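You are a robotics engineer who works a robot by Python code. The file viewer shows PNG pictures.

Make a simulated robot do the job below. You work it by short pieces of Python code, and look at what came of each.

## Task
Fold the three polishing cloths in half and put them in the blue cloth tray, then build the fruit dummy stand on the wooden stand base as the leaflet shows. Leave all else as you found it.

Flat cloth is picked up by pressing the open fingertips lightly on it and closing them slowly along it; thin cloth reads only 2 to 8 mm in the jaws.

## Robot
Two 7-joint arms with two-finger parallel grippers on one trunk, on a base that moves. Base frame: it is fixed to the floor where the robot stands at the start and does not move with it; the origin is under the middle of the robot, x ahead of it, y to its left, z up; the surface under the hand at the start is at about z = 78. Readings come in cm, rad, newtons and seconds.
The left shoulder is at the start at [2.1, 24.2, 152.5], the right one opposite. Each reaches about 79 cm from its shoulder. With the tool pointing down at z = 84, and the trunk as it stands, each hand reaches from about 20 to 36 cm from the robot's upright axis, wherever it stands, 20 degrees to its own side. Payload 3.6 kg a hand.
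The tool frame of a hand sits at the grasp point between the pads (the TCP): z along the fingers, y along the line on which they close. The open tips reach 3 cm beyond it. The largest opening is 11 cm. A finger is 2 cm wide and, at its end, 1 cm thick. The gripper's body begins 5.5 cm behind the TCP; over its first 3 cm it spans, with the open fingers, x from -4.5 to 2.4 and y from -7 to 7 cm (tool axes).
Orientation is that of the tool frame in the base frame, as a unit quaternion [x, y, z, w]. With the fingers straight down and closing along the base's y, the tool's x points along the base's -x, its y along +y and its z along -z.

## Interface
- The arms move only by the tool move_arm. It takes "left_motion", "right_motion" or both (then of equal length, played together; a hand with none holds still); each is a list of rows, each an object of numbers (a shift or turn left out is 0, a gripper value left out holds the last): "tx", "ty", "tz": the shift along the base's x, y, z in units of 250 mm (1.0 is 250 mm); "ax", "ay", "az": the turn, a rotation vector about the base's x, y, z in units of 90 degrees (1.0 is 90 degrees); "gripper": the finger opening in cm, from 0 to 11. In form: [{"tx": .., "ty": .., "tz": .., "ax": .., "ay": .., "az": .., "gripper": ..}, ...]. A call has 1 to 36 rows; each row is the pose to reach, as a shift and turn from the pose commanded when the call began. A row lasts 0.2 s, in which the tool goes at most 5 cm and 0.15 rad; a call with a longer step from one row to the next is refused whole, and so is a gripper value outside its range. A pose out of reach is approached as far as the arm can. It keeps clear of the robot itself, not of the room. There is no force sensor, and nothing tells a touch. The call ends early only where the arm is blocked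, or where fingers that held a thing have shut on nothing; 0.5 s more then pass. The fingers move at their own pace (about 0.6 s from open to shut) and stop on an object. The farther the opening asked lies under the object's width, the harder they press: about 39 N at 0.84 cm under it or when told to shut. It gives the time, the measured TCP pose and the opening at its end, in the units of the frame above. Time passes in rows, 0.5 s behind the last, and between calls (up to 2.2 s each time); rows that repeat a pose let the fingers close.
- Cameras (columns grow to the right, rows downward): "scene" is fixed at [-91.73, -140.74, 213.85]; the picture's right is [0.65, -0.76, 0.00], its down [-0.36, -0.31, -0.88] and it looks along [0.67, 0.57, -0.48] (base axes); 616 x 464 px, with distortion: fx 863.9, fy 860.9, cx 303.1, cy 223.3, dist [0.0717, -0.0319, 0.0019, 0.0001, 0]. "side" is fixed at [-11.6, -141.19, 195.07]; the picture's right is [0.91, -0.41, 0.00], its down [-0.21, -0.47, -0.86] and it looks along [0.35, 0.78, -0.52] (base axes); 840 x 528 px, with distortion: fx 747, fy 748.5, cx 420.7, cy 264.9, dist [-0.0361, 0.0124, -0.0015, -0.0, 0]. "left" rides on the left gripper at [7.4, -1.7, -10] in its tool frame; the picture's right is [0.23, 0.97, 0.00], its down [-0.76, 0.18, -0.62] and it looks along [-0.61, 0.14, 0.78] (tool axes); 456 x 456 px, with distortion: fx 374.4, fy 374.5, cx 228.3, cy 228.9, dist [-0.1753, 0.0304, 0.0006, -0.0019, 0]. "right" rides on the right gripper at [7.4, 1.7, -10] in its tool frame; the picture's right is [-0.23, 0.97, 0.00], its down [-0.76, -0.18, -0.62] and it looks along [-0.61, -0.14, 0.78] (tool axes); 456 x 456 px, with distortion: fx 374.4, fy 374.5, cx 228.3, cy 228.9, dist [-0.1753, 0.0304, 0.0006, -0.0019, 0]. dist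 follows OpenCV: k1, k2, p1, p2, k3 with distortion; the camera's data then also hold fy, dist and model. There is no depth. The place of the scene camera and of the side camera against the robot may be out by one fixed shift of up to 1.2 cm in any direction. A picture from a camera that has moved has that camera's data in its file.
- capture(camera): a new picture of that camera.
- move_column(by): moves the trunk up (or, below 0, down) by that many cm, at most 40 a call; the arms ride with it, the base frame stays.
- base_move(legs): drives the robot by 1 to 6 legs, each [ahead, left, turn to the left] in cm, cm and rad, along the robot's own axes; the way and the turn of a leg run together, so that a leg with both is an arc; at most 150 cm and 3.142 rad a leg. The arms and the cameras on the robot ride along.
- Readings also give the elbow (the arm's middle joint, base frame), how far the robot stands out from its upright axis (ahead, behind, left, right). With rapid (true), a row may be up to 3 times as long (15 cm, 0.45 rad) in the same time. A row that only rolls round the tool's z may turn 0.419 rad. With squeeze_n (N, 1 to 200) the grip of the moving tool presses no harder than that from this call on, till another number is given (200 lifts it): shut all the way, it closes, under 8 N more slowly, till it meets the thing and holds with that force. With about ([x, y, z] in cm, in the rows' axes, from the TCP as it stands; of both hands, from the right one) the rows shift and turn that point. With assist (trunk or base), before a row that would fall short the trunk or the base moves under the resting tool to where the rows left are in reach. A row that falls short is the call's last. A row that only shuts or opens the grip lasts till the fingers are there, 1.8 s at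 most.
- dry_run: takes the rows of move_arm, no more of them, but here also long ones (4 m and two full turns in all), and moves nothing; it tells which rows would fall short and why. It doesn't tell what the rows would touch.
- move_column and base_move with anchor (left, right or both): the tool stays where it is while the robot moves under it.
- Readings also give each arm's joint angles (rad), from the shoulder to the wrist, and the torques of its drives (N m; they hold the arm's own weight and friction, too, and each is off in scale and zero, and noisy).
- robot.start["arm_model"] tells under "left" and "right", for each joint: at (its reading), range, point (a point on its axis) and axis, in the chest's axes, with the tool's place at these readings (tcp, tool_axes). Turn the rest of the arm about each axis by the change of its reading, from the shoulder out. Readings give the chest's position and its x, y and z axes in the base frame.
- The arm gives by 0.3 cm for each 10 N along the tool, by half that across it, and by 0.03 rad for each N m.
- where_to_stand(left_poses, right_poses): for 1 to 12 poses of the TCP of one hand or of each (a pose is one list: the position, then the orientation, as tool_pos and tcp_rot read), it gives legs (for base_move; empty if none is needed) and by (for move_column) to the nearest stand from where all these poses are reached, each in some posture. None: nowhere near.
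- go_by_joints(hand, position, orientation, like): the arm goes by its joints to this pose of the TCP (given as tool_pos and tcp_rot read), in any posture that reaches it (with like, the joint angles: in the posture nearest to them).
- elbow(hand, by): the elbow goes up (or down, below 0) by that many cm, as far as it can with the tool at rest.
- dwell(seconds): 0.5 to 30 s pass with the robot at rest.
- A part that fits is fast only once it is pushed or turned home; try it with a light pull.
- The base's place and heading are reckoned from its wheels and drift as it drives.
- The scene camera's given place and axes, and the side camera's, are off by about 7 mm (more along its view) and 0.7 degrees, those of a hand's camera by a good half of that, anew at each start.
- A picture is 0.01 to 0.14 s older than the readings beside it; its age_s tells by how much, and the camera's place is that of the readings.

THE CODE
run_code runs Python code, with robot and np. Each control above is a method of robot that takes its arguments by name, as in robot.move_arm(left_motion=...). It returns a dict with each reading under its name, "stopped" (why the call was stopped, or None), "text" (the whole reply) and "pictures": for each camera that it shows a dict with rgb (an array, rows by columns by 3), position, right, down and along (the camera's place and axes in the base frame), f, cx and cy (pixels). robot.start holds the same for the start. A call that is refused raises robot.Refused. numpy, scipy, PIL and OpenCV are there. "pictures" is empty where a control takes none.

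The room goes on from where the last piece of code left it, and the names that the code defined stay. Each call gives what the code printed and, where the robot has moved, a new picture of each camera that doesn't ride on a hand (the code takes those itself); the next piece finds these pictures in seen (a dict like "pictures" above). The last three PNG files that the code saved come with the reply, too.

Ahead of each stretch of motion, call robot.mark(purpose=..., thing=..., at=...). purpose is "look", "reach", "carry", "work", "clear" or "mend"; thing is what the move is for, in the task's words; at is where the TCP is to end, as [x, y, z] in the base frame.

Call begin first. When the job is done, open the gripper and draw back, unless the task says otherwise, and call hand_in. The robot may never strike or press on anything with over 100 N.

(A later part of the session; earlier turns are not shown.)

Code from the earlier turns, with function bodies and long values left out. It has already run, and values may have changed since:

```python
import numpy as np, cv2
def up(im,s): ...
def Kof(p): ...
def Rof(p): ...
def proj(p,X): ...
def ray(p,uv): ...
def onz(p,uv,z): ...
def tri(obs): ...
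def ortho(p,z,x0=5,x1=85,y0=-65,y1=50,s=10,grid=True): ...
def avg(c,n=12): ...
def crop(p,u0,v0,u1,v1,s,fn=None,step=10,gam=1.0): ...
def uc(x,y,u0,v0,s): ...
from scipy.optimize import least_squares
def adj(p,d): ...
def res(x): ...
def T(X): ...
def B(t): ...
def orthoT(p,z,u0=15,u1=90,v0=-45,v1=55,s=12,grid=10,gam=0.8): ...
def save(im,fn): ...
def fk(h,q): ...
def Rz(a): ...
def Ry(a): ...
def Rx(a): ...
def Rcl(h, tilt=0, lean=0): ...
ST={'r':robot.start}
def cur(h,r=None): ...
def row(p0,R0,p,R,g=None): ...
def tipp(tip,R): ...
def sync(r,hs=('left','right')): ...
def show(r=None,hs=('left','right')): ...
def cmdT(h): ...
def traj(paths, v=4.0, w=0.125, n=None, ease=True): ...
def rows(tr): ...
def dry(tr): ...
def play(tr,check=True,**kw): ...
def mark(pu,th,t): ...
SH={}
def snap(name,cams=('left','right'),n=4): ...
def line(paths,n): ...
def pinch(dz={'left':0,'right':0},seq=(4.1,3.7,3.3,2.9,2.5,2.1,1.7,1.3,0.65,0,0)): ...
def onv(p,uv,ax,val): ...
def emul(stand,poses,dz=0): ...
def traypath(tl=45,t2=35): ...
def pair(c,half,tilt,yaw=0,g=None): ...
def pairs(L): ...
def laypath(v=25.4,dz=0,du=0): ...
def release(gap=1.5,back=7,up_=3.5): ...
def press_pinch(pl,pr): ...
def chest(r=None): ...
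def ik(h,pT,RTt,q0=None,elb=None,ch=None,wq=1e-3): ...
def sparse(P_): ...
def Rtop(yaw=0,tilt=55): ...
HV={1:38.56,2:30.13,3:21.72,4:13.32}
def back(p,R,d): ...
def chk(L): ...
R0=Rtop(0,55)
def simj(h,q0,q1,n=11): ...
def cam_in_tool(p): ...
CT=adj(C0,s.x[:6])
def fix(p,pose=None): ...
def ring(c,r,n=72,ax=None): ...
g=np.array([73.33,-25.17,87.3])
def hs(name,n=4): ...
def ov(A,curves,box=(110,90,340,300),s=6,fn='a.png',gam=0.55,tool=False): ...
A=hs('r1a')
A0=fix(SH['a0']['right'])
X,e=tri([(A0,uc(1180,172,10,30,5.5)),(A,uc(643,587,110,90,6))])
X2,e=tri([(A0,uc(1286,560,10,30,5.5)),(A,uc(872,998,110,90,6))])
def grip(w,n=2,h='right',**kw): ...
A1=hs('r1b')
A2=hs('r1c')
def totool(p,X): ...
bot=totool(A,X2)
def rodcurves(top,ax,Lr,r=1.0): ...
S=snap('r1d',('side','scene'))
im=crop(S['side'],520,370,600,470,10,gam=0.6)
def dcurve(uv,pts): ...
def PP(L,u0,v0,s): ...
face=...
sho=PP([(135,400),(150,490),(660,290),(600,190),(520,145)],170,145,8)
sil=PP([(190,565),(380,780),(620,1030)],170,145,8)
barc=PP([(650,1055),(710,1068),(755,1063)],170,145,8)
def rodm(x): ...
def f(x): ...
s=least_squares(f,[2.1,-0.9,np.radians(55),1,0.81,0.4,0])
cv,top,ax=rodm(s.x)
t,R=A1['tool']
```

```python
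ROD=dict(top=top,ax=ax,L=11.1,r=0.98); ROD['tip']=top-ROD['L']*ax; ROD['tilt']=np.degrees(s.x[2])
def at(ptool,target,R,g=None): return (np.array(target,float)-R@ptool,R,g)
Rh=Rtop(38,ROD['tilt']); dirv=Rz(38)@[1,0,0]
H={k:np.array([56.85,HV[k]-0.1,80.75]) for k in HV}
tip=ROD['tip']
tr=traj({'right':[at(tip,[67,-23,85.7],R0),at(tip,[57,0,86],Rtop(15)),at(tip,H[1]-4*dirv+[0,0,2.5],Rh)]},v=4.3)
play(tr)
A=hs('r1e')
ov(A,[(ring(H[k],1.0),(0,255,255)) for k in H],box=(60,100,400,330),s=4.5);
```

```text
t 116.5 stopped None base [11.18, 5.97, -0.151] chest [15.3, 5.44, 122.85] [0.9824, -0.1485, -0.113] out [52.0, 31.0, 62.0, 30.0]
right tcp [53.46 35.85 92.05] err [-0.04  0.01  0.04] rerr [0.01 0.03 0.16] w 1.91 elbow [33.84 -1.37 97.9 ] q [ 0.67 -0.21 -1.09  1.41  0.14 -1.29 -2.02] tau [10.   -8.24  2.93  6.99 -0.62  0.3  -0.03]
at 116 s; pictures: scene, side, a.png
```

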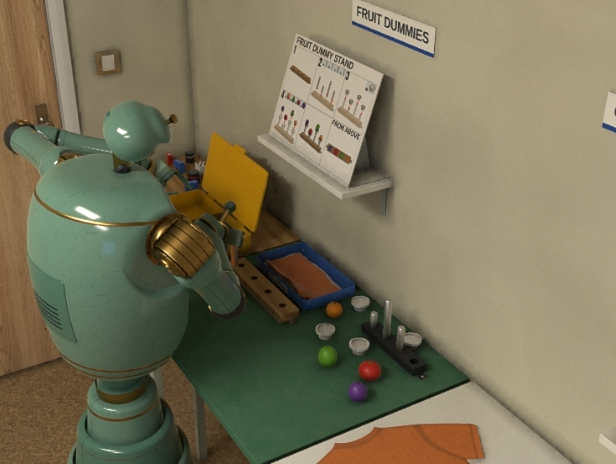

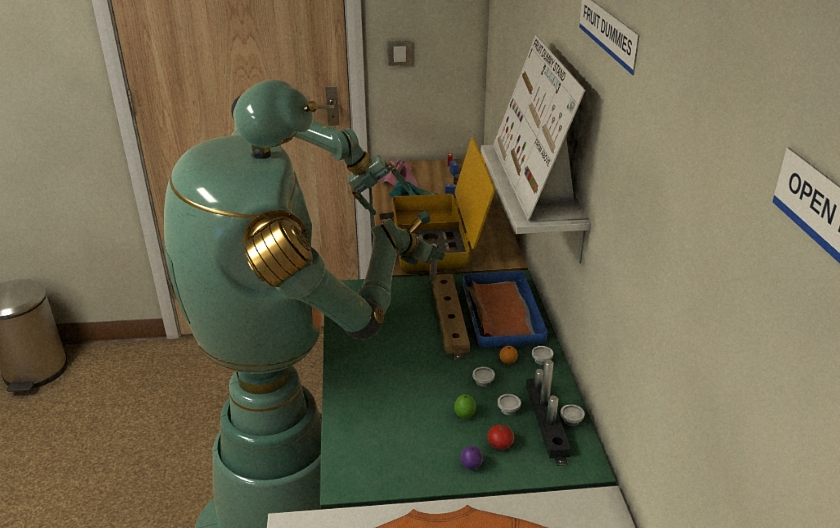

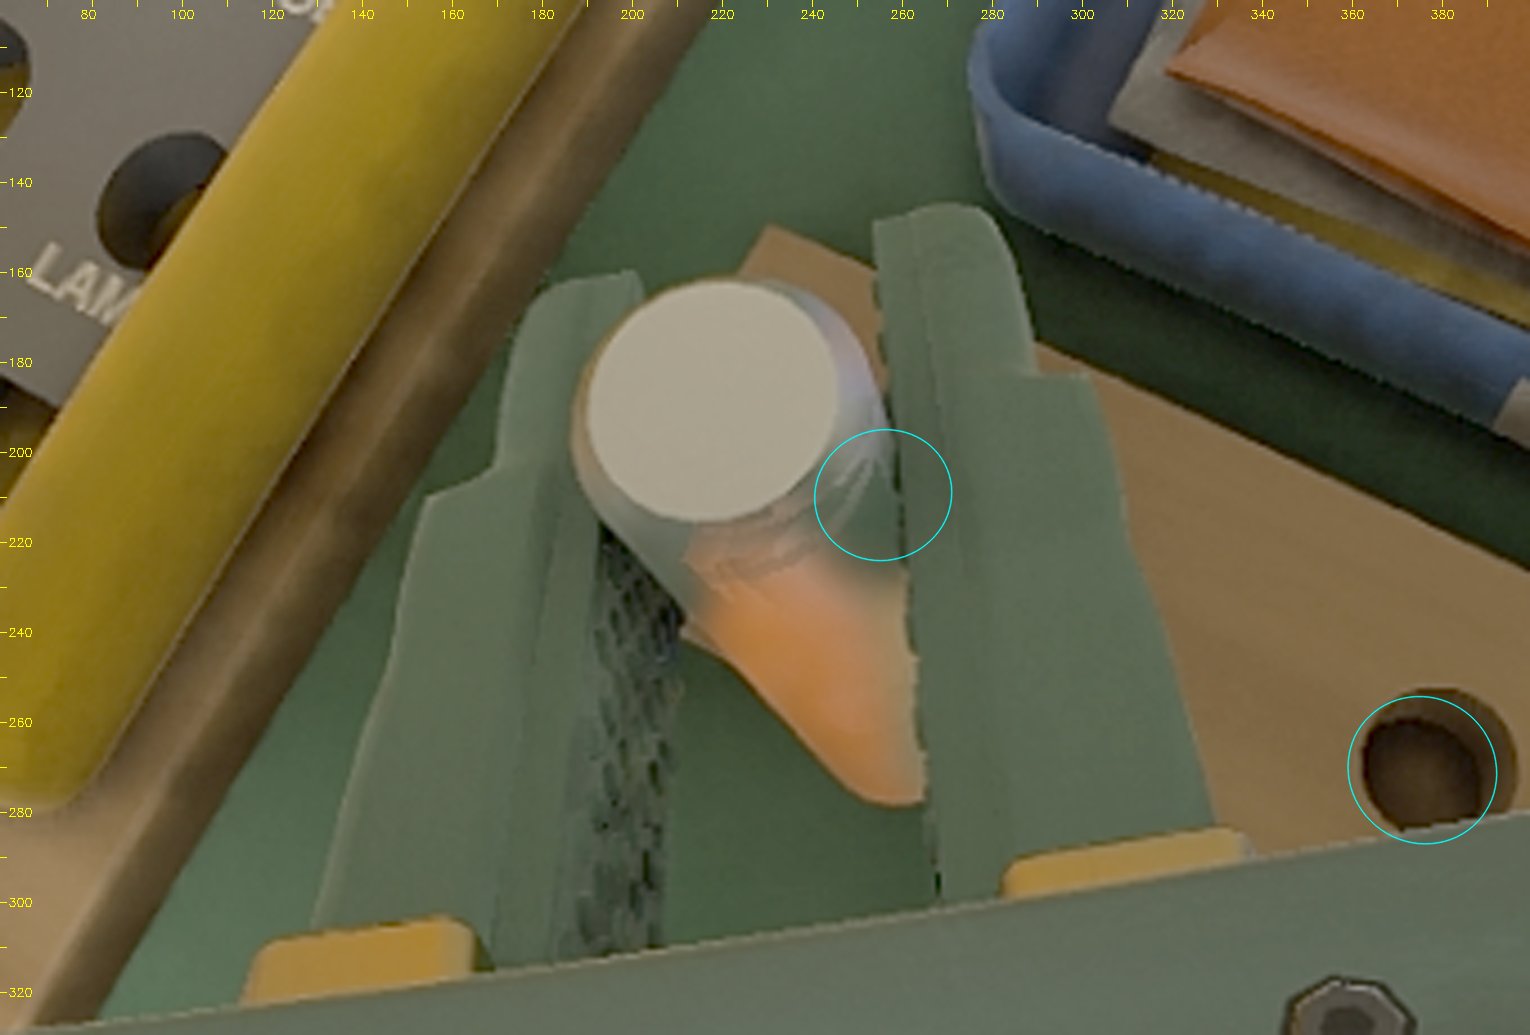

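```python
save(orthoT(A,80.75,u0=50,u1=66,v0=26,v1=46,s=60,grid=1,gam=0.6),'a.png')
print('corner',T(onz(A,uc(771,225,60,100,4.5),80.75)),'h2',T(onz(A,uc(1440,764,60,100,4.5),80.75)))
SL=snap('r1eL',('left',))
save(crop(SL['left'],100,100,300,320,5,gam=0.7),'b.png')
save(orthoT(SL['left'],80.75,u0=50,u1=66,v0=18,v1=46,s=50,grid=1,gam=0.7),'c.png')
```

```text
corner [59.89 42.17 80.75] h2 [57.03 29.85 80.75]
at 116 s; pictures: a.png, b.png, c.png
```

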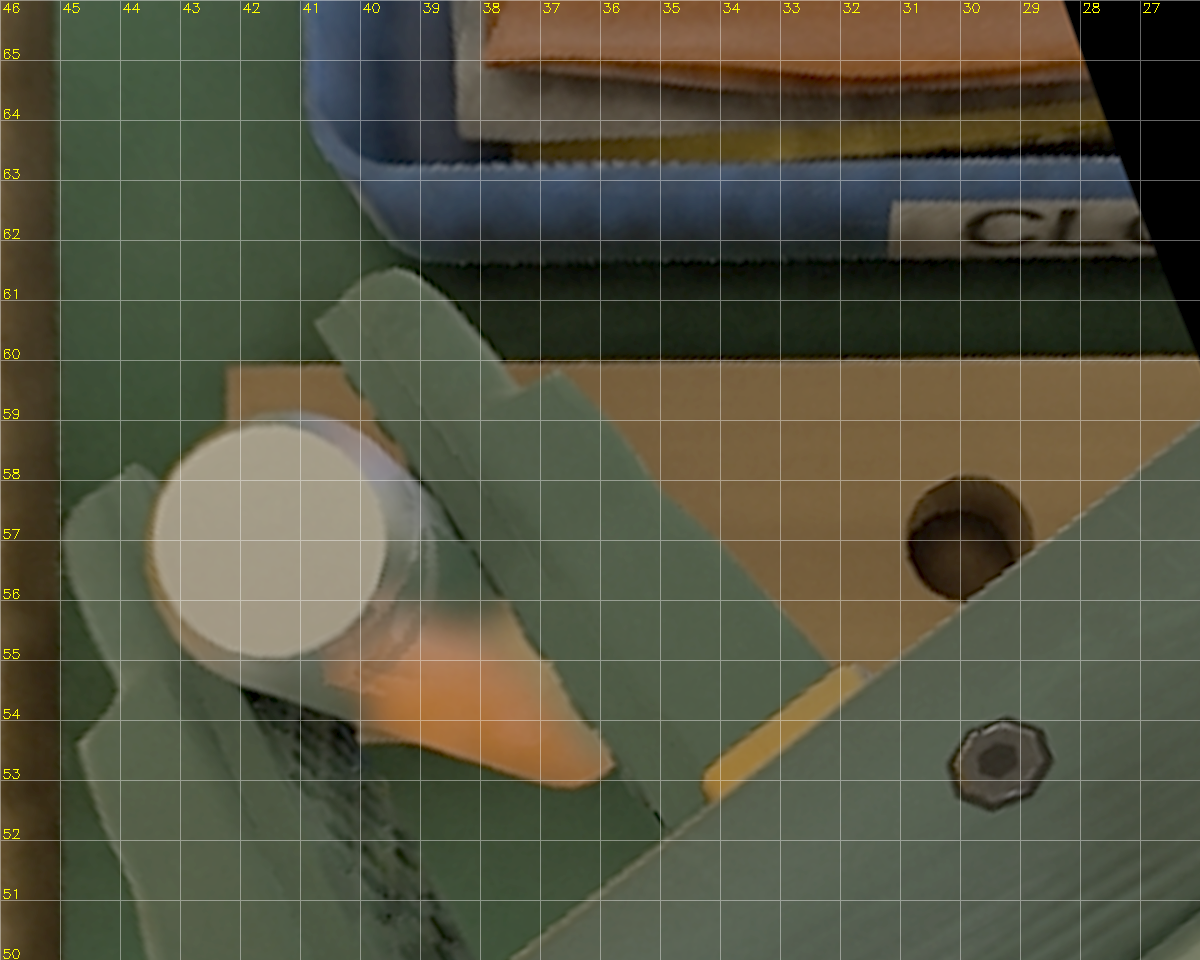

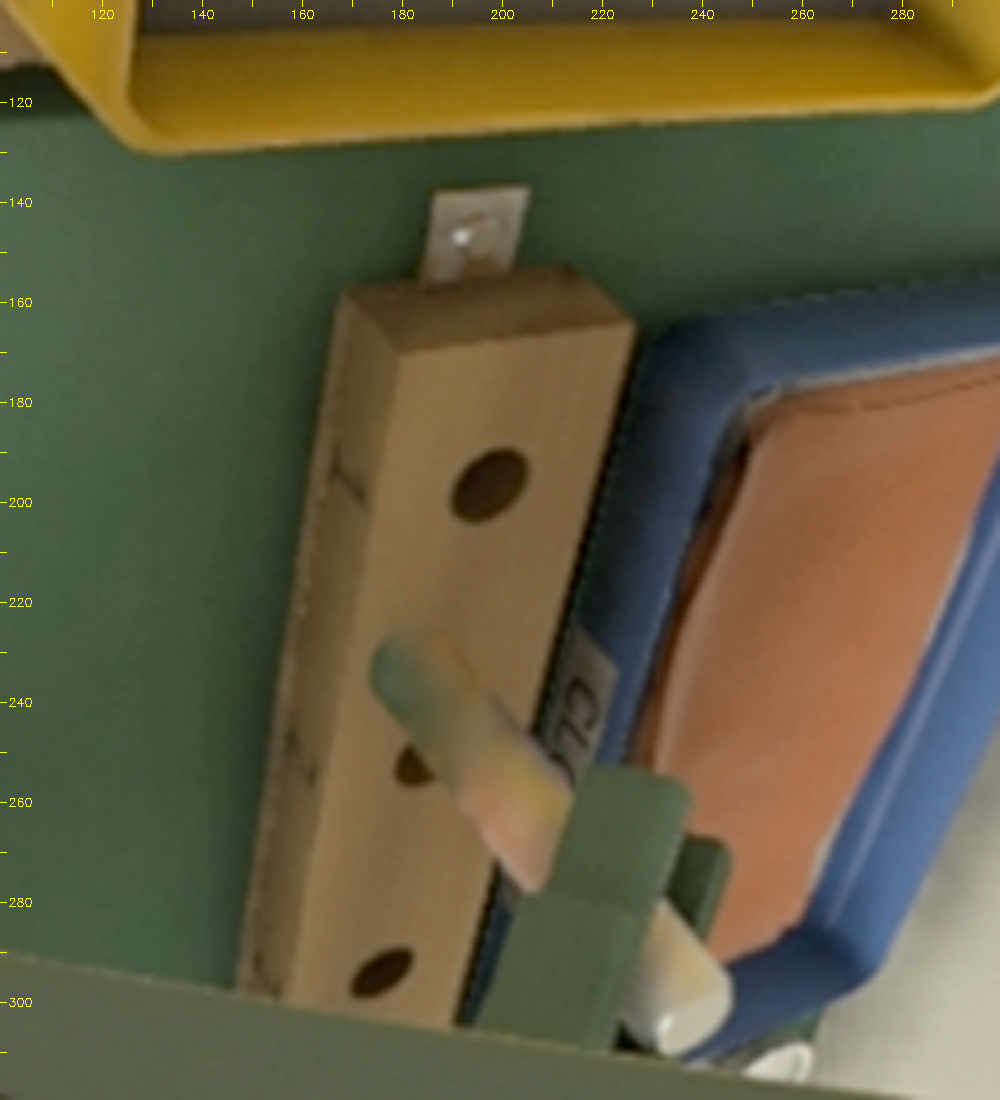

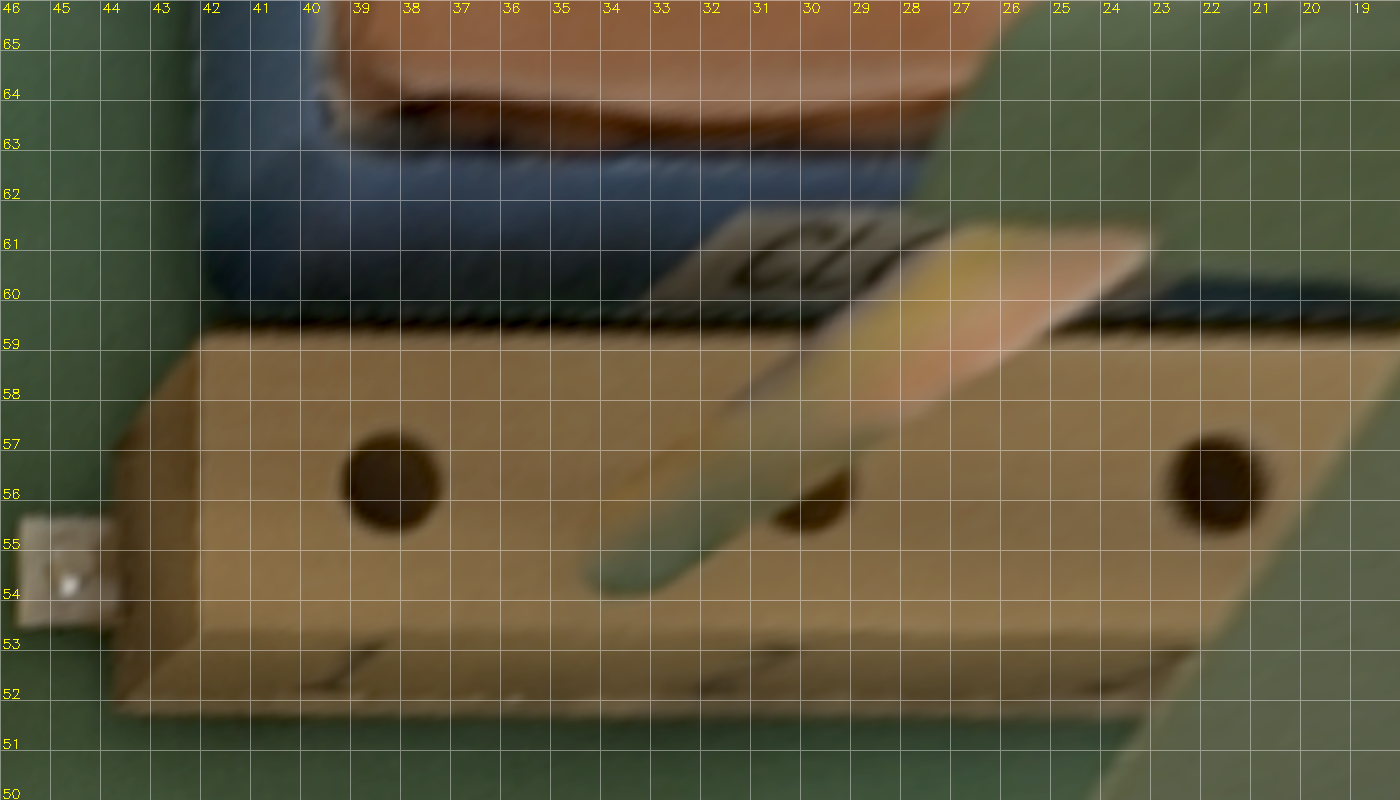

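```python
H[1]=np.array([56.94,38.28,80.75]); H[2]=np.array([57.03,29.85,80.75])
play(traj({'right':[at(tip,H[1]-0.7*dirv+[0,0,1.6],Rh),at(tip,H[1]+[0,0,0.55],Rh)]},v=1.6))
A=hs('r1f')
def tipnow(p=None):
    t,R=cur('right'); return T(t+R@(tip if p is None else p))
print('tip',tipnow())
ov(A,[(ring(H[k],1.04),(0,255,255)) for k in H],box=(180,140,400,330),s=6)
SL=snap('r1fL',('left',))
save(crop(SL['left'],160,160,260,260,10,gam=0.7),'b.png')
save(orthoT(A,80.75,u0=50,u1=66,v0=26,v1=46,s=60,grid=1,gam=0.6),'c.png')
```

```text
t 117.9 stopped None base [11.18, 5.97, -0.151] chest [15.29, 5.45, 122.85] [0.9825, -0.1484, -0.1129] out [56.0, 31.0, 62.0, 31.0]
right tcp [56.77 38.11 89.95] err [ 0.03 -0.02 -0.11] rerr [0.05 0.06 0.06] w 1.91 elbow [ 35.48   1.   100.3 ] q [ 0.77 -0.28 -1.1   1.14  0.11 -1.1  -2.02] tau [11.45 -8.46  2.82  6.63 -0.74  0.41  0.06]
tip [56.96 38.27 81.19]
at 118 s; pictures: scene, side, a.png, b.png, c.png
```

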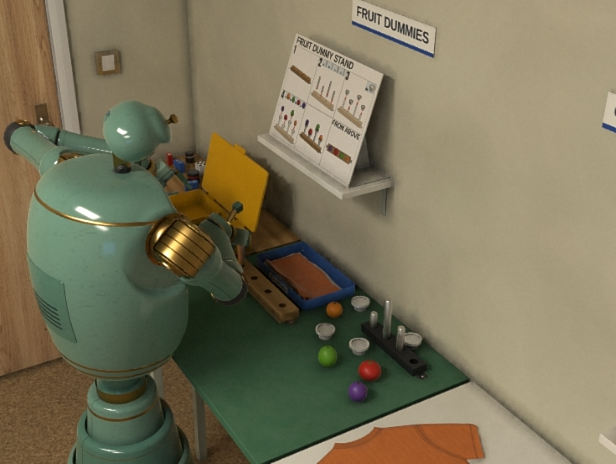

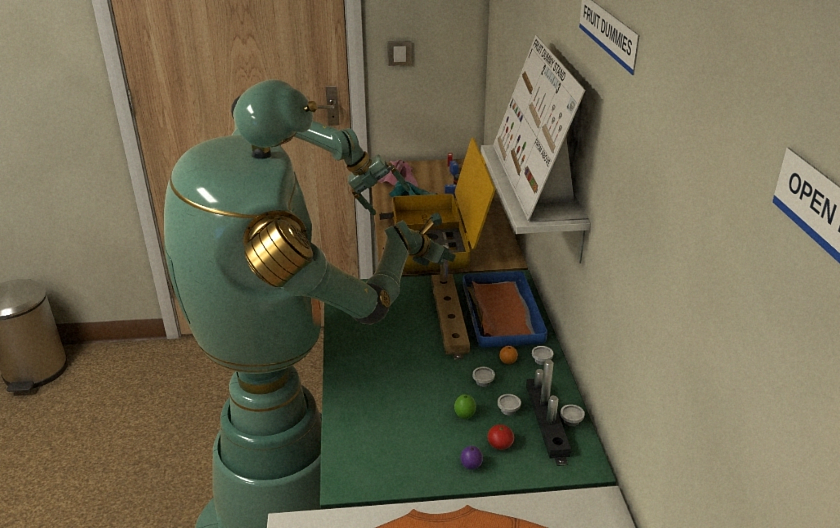

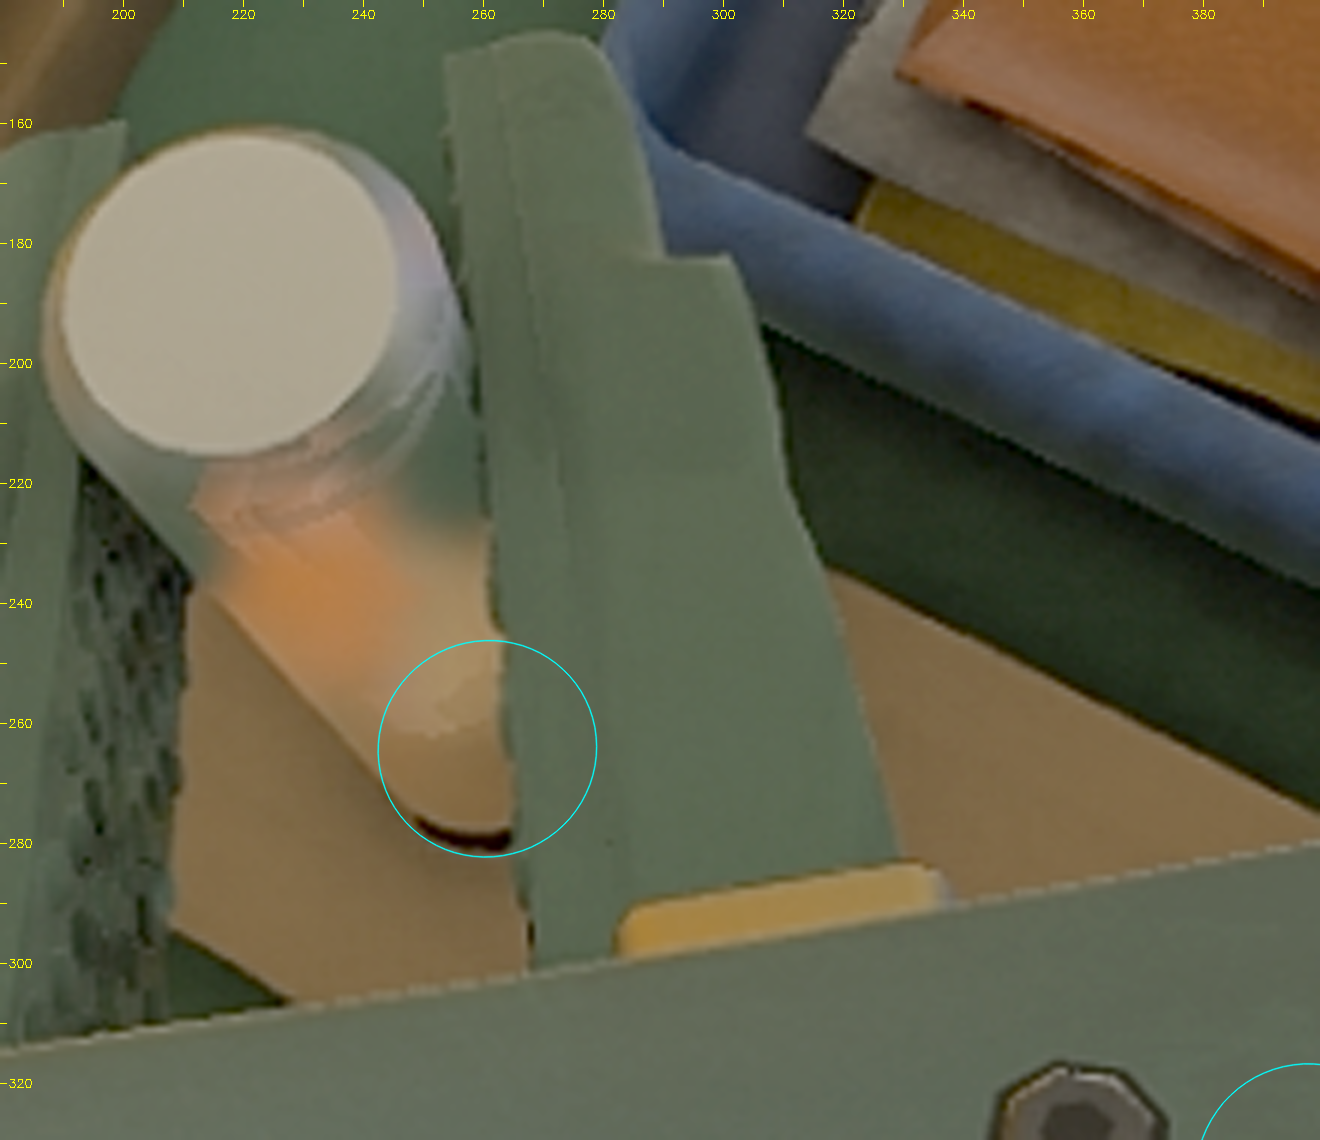

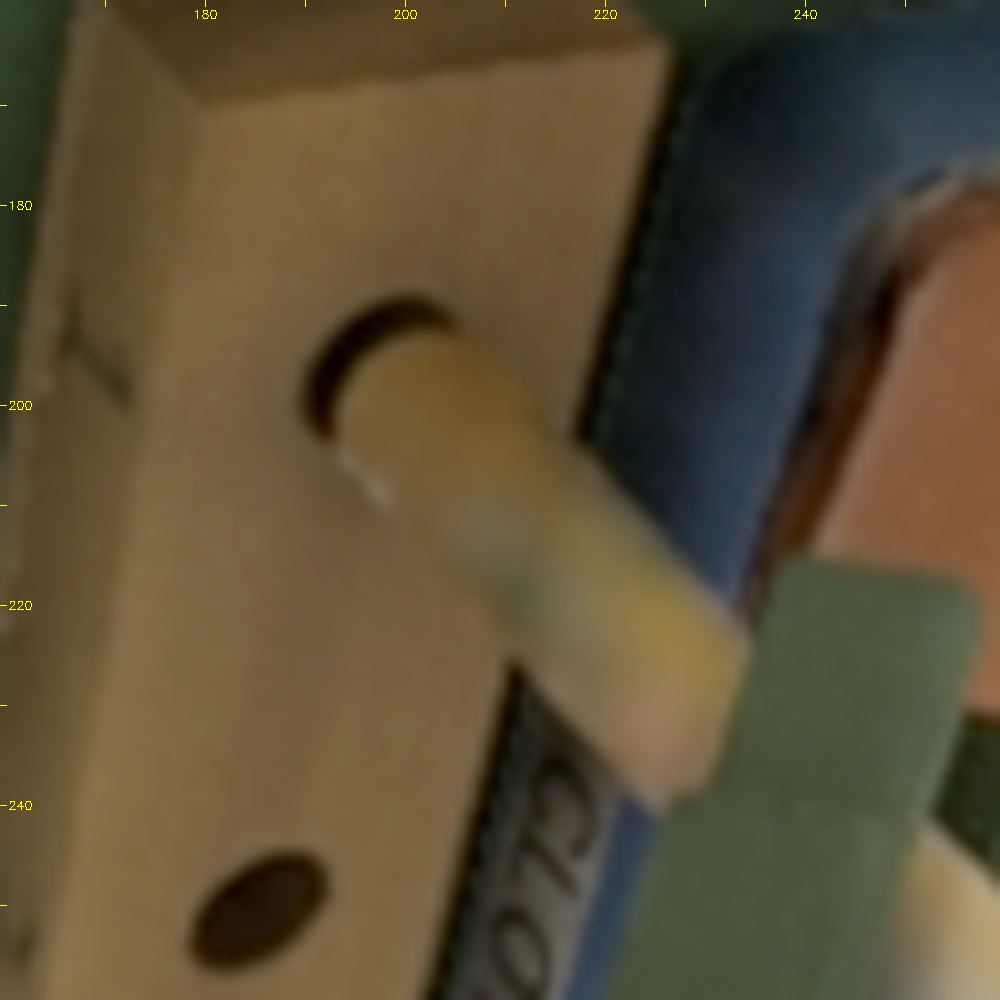

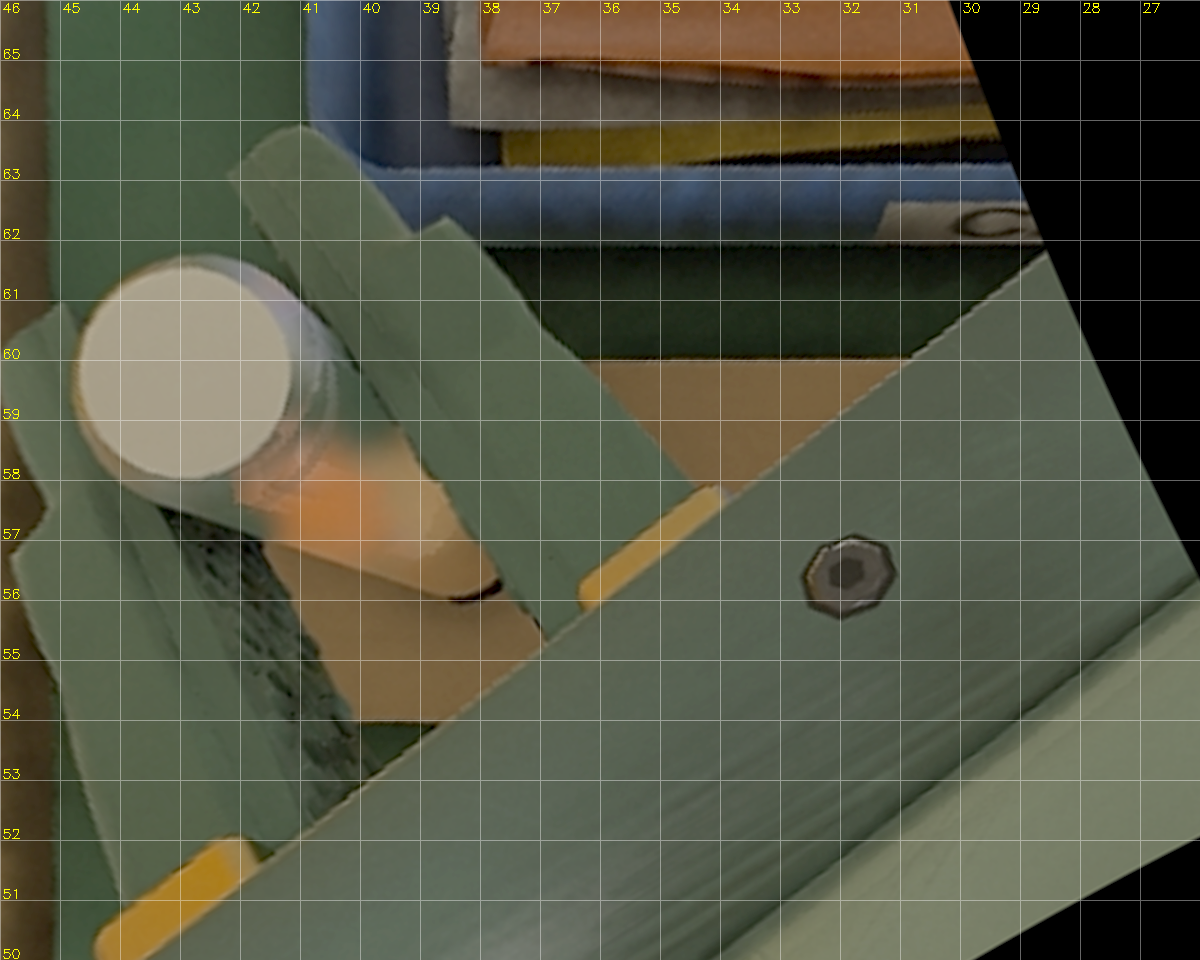

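```python
mark('work','rod for hole 1 of the fruit dummy stand',[56.8,38.1,87.5])
H[1]=np.array([56.98,38.30,80.75])
play(traj({'right':[at(tip,[H[1][0],H[1][1],78.9],Rh)]},n=7)); print('tip',tipnow())
A=hs('r1g')
save(np.hstack([crop(A,160,130,310,310,5,gam=0.55),crop(snap('L',('left',))['left'],160,160,250,250,10,gam=0.7)]),'a.png')
```

```text
t 119.7 stopped None base [11.18, 5.97, -0.151] chest [15.28, 5.45, 122.85] [0.9825, -0.1484, -0.1129] out [56.0, 31.0, 62.0, 31.0]
right tcp [56.81 38.13 87.59] err [ 0.04 -0.01 -0.07] rerr [0.05 0.06 0.06] w 1.91 elbow [ 35.22   1.1  100.21] q [ 0.76 -0.29 -1.13  1.06  0.06 -1.02 -1.99] tau [11.45 -8.85  3.01  6.48 -0.75  0.33  0.  ]
tip [57.01 38.3  78.83]
at 120 s; pictures: scene, side, a.png
```

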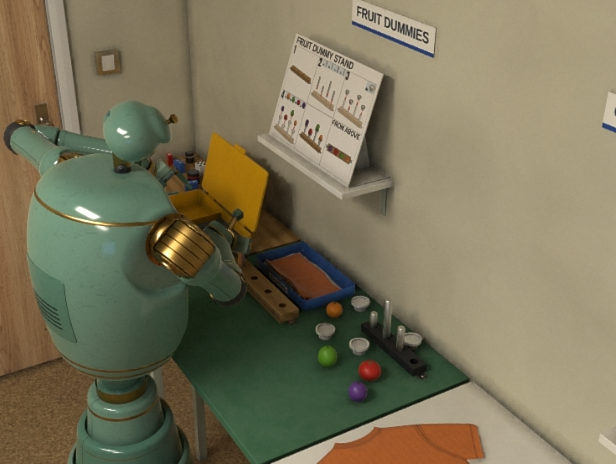

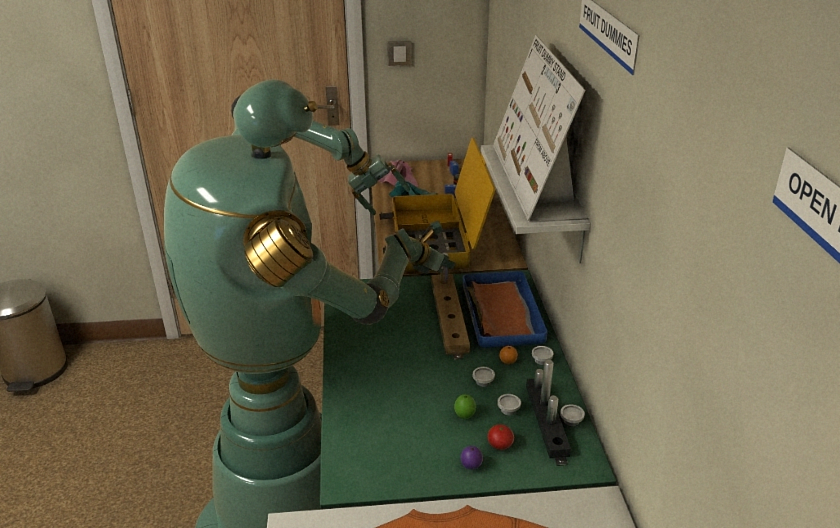

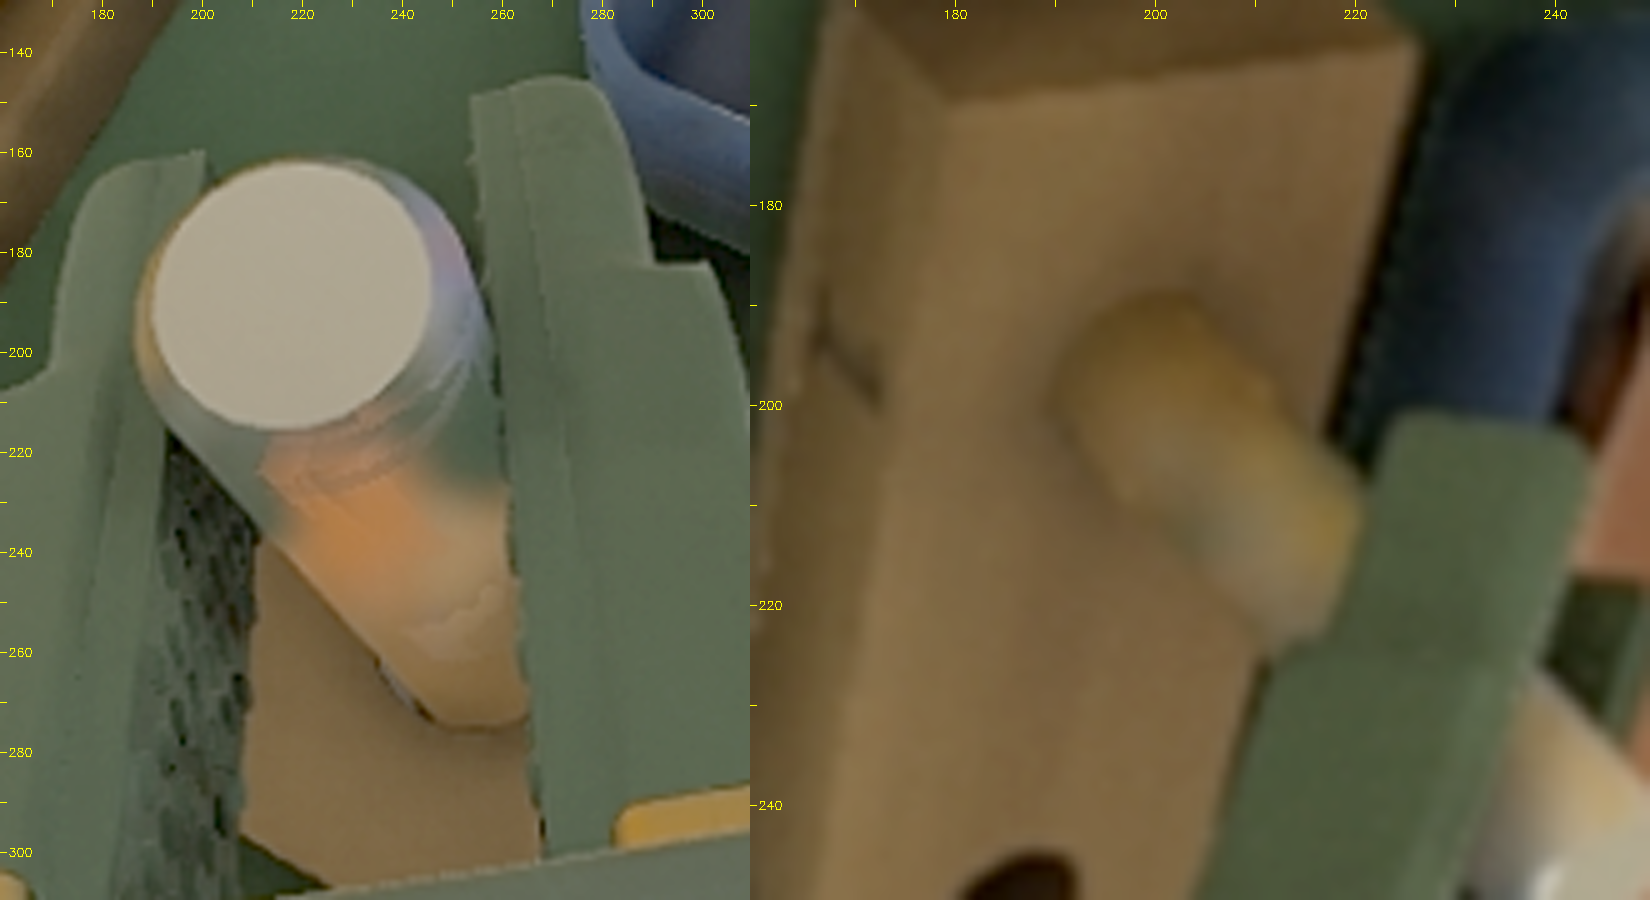

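```python
def force(tau0,h='right'):
    r=ST['r']; q=np.array(r[h+'_joint angles']); c,C=chest(); p,_,_=fk(h,q); J=[]
    for i in range(7):
        d=q.copy(); d[i]+=1e-4; J.append((fk(h,d)[0]-p)/1e-4/100)
    J=np.array(J); F=np.linalg.lstsq(J,np.array(r[h+'_joint torques'])-tau0,rcond=None)[0]
    return T(C@F)   # force the hand exerts
tau0=np.array(ST['r']['right_joint torques'])
play(traj({'right':[at(tip,[H[1][0],H[1][1],77.9],Rh)]},n=5)); print('tip',tipnow(),'F',force(tau0))
```

```text
t 120.9 stopped None base [11.18, 5.96, -0.151] chest [15.15, 5.38, 122.91] [0.9826, -0.1485, -0.1114] out [56.0, 31.0, 62.0, 31.0]
right tcp [56.76 38.15 87.39] err [-0.02  0.    0.73] rerr [ 0.07 -0.51  0.06] w 1.91 elbow [ 35.77   1.1  100.58] q [ 0.79 -0.28 -1.18  1.04  0.06 -1.   -1.94] tau [ 3.77 -4.55  0.46  0.65  1.34 -0.02  0.12]
tip [57.04 38.31 78.63] F [  1.96   5.67 -18.88]
at 121 s; pictures: scene, side
```

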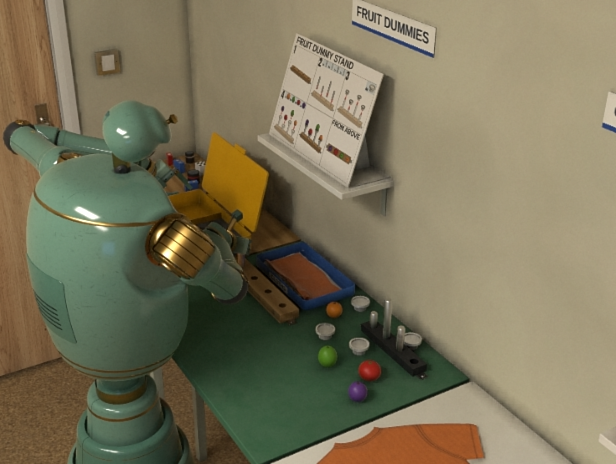

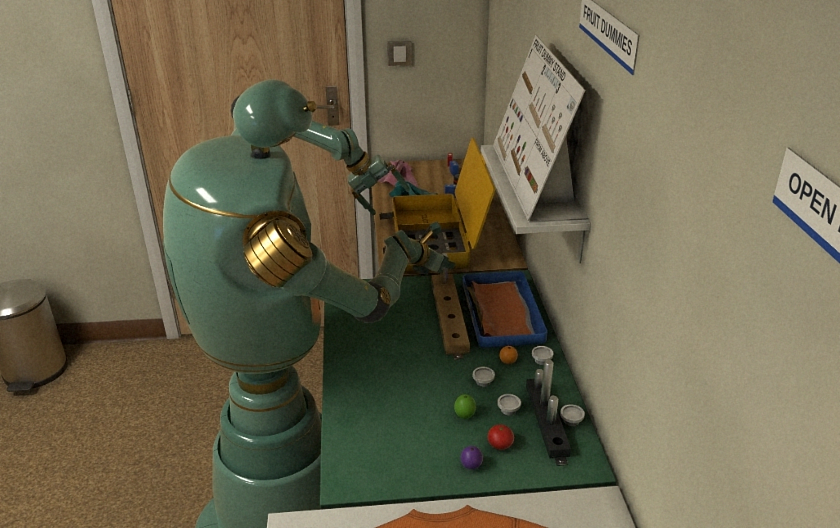

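```python
play(traj({'right':[at(tip,[H[1][0],H[1][1],78.98],Rh)]},n=4)); print('tip',tipnow(),'F',force(tau0))
```

```text
t 122.3 stopped None base [11.18, 5.97, -0.151] chest [15.29, 5.43, 122.88] [0.9825, -0.1484, -0.1127] out [56.0, 31.0, 62.0, 31.0]
right tcp [56.82 38.14 87.71] err [ 0.05 -0.01 -0.03] rerr [0.05 0.06 0.06] w 1.89 elbow [ 35.94   0.93 100.6 ] q [ 0.79 -0.28 -1.18  1.06  0.09 -1.02 -1.96] tau [11.43 -9.02  3.32  6.17 -0.59  0.23 -0.02]
tip [57.02 38.3  78.95] F [ 1.41  1.87 -1.16]
at 122 s; pictures: scene, side
```

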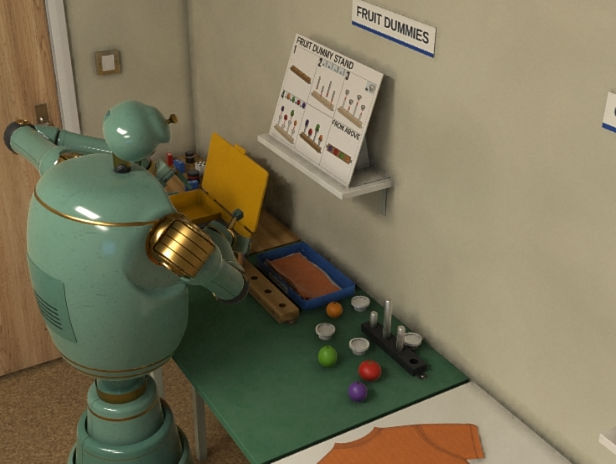

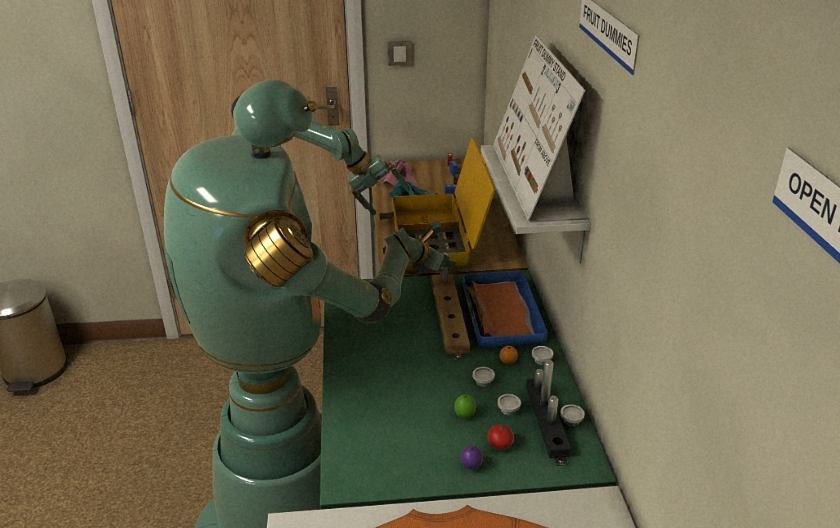

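```python
A2=hs('r1h')
save(np.hstack([crop(A,170,145,290,300,7,gam=0.55),crop(A2,170,145,290,300,7,gam=0.55)]),'a.png')
def facefit(p,guess=(217,188)):
    g=p['rgb'].astype(float); u,v=guess; ref=g[int(v)-3:int(v)+4,int(u)-3:int(u)+4].mean((0,1))
    m=(np.abs(g-ref).max(2)<12).astype(np.uint8); n,lab=cv2.connectedComponents(m); m=lab==lab[int(v),int(u)]
    ys,xs=np.nonzero(m); return xs.mean(),ys.mean(),np.sqrt(m.sum()/np.pi)
print(facefit(A),facefit(A2))
print(ST['r']['text'])
```

```text
(np.float64(217.94595801697187), np.float64(188.69048682447522), np.float64(26.696363706795488)) (np.float64(217.74921770227985), np.float64(188.0330800178811), np.float64(26.684437700523873))
time: 122.3
left_tool_pos: [57.19, 37.63, 100.94]
left_tcp_rot: [0.775, 0.557, 0.175, 0.244]
left_width: 11.0
left_joint angles: [1.211, 1.656, -1.36, 2.323, 1.299, -0.99, -0.614]
left_joint torques: [6.37, 5.05, 8.33, 1.05, -0.26, 0.27, 0.06]
left_elbow: [25.89, 59.9, 123.2]
right_tool_pos: [66.08, 17.79, 87.71]
right_tcp_rot: [0.874, 0.148, 0.456, -0.078]
right_width: 1.89
right_joint angles: [0.791, -0.278, -1.175, 1.063, 0.087, -1.025, -1.955]
right_joint torques: [11.43, -9.02, 3.32, 6.17, -0.59, 0.23, -0.02]
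right_elbow: [34.32, -10.7, 100.6]
right joints allow a turn about the tool's z of: [0.175, -1.92]
trunk travel left (down, up): [-34.2, 42.1]
robot x, y, heading: [11.18, 5.97, -0.151]
stands out: [56.0, 31.0, 62.0, 31.0]
chest position: [15.29, 5.43, 122.88]
chest axes: [[0.9825, -0.1484, -0.1127], [0.1493, 0.9888, -0.0003], [0.1115, -0.0165, 0.9936]]
at 122 s; pictures: a.png
```

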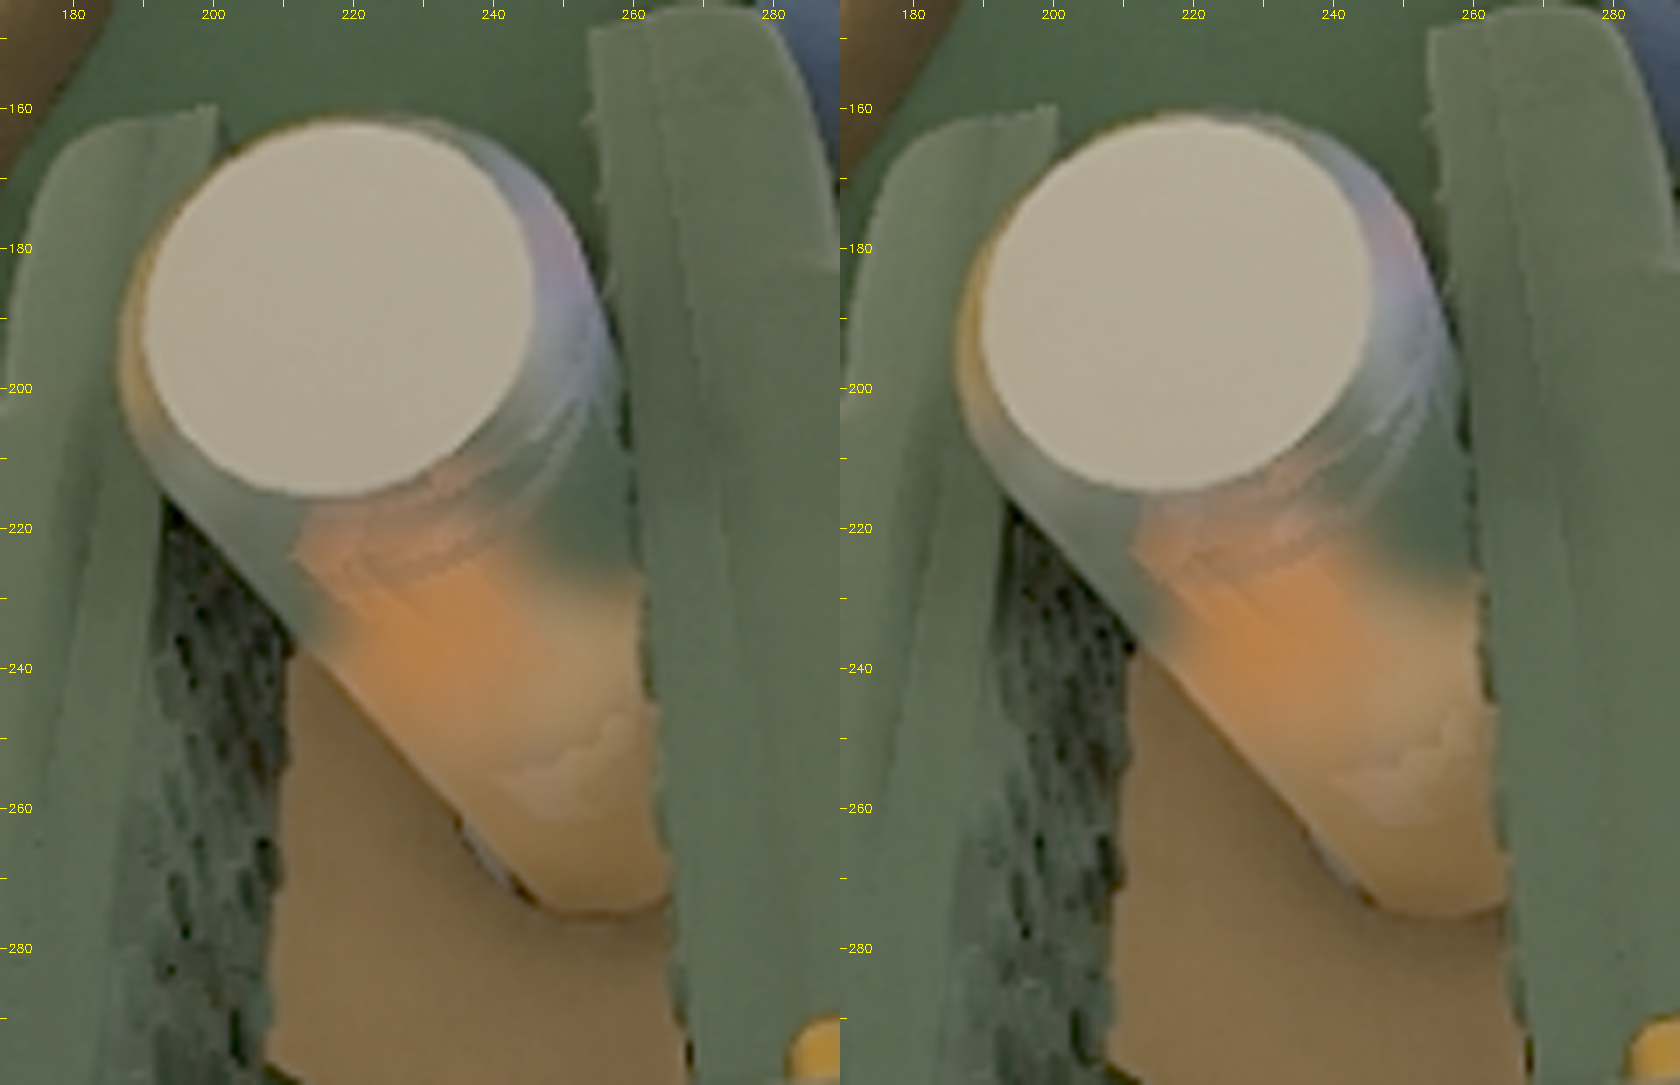

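```python
def tz(z,k=1): return at(tip,[H[k][0],H[k][1],z],Rh)
LS={}
def lsnap(n): LS[n]=avg('left',6)['rgb']
lsnap('up0')
mark('mend','rod for hole 1 of the fruit dummy stand',[56.8,38.1,87.4])
play({'right':[tz(z) for z in (79.5,80.5,81.2,81.2,80.6,79.8,79.2,78.8,78.4,78.0,77.7,77.45,77.45)]}); print('tip',tipnow(),'F',force(tau0))
lsnap('press'); Ap=hs('r1i'); print(facefit(Ap))
```

```text
t 125.0 stopped None base [11.18, 5.96, -0.151] chest [15.05, 5.36, 122.94] [0.9827, -0.1485, -0.1107] out [56.0, 31.0, 62.0, 31.0]
right tcp [56.68 38.17 87.34] err [-0.09  0.03  1.13] rerr [ 0.31 -0.85  0.22] w 1.89 elbow [ 35.75   1.08 100.6 ] q [ 0.79 -0.28 -1.19  1.04  0.05 -0.99 -1.94] tau [-0.13 -2.   -0.44 -1.84  2.24 -0.46  0.11]
tip [57.02 38.38 78.59] F [  0.35   3.97 -25.61]
(np.float64(217.35141192290453), np.float64(187.41999103541013), np.float64(26.648627658399917))
at 125 s; pictures: scene, side
```

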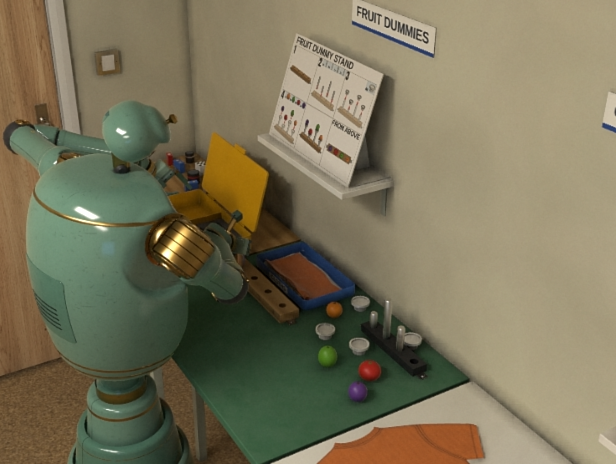

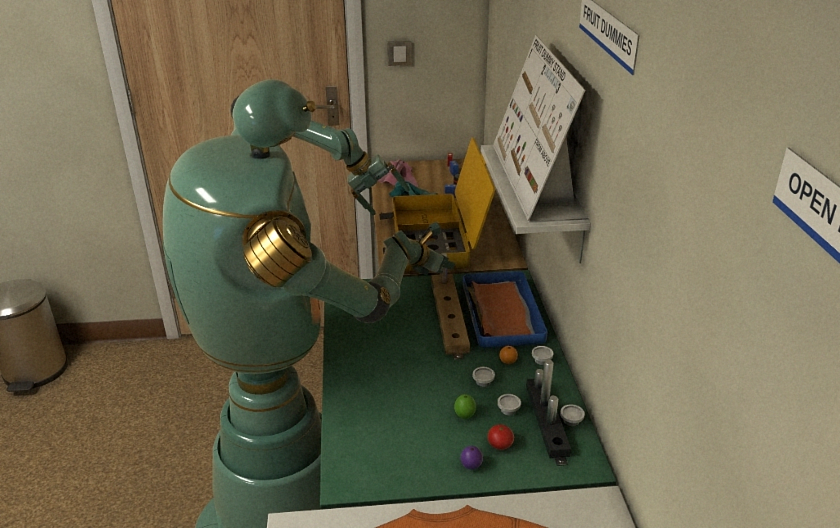

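```python
mark('work','rod for hole 1 of the fruit dummy stand',[56.8,38.1,87.6])
play({'right':[tz(z) for z in (77.8,78.3,78.6,78.75,78.85)]}); print('tip',tipnow(),'F',force(tau0))
lsnap('pull1')
def shift(a,b,box):
    x0,y0,x1,y1=box; A_=cv2.cvtColor(a[y0:y1,x0:x1],cv2.COLOR_RGB2GRAY).astype(np.float32); B_=cv2.cvtColor(b[y0:y1,x0:x1],cv2.COLOR_RGB2GRAY).astype(np.float32)
    W=np.eye(2,3,dtype=np.float32); cv2.findTransformECC(A_,B_,W,cv2.MOTION_TRANSLATION,(3,100,1e-6),None,1); return W[:,2]
save(np.hstack([crop(LS[k],170,170,280,300,5,gam=0.7) for k in LS]),'a.png')
for k in LS: print(k,shift(LS['up0'],LS[k],(175,150,230,178)),shift(LS['up0'],LS[k],(215,245,245,275)))
```

```text
t 126.3 stopped None base [11.18, 5.97, -0.151] chest [15.27, 5.43, 122.86] [0.9825, -0.1484, -0.1126] out [56.0, 31.0, 62.0, 31.0]
right tcp [56.75 38.12 87.63] err [-0.02 -0.02  0.02] rerr [ 0.1   0.08 -0.04] w 1.91 elbow [ 35.92   0.92 100.59] q [ 0.79 -0.28 -1.18  1.06  0.09 -1.02 -1.95] tau [10.84 -8.46  2.97  5.97 -0.71  0.32  0.04]
tip [56.94 38.29 78.87] F [ 0.44  0.55 -1.56]
up0 [0. 0.] [ 0. -0.]
press [ 0.76 -1.25] [-2.18 -3.39]
pull1 [-0.04 -0.16] [-0.89 -1.07]
at 126 s; pictures: scene, side, a.png
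```

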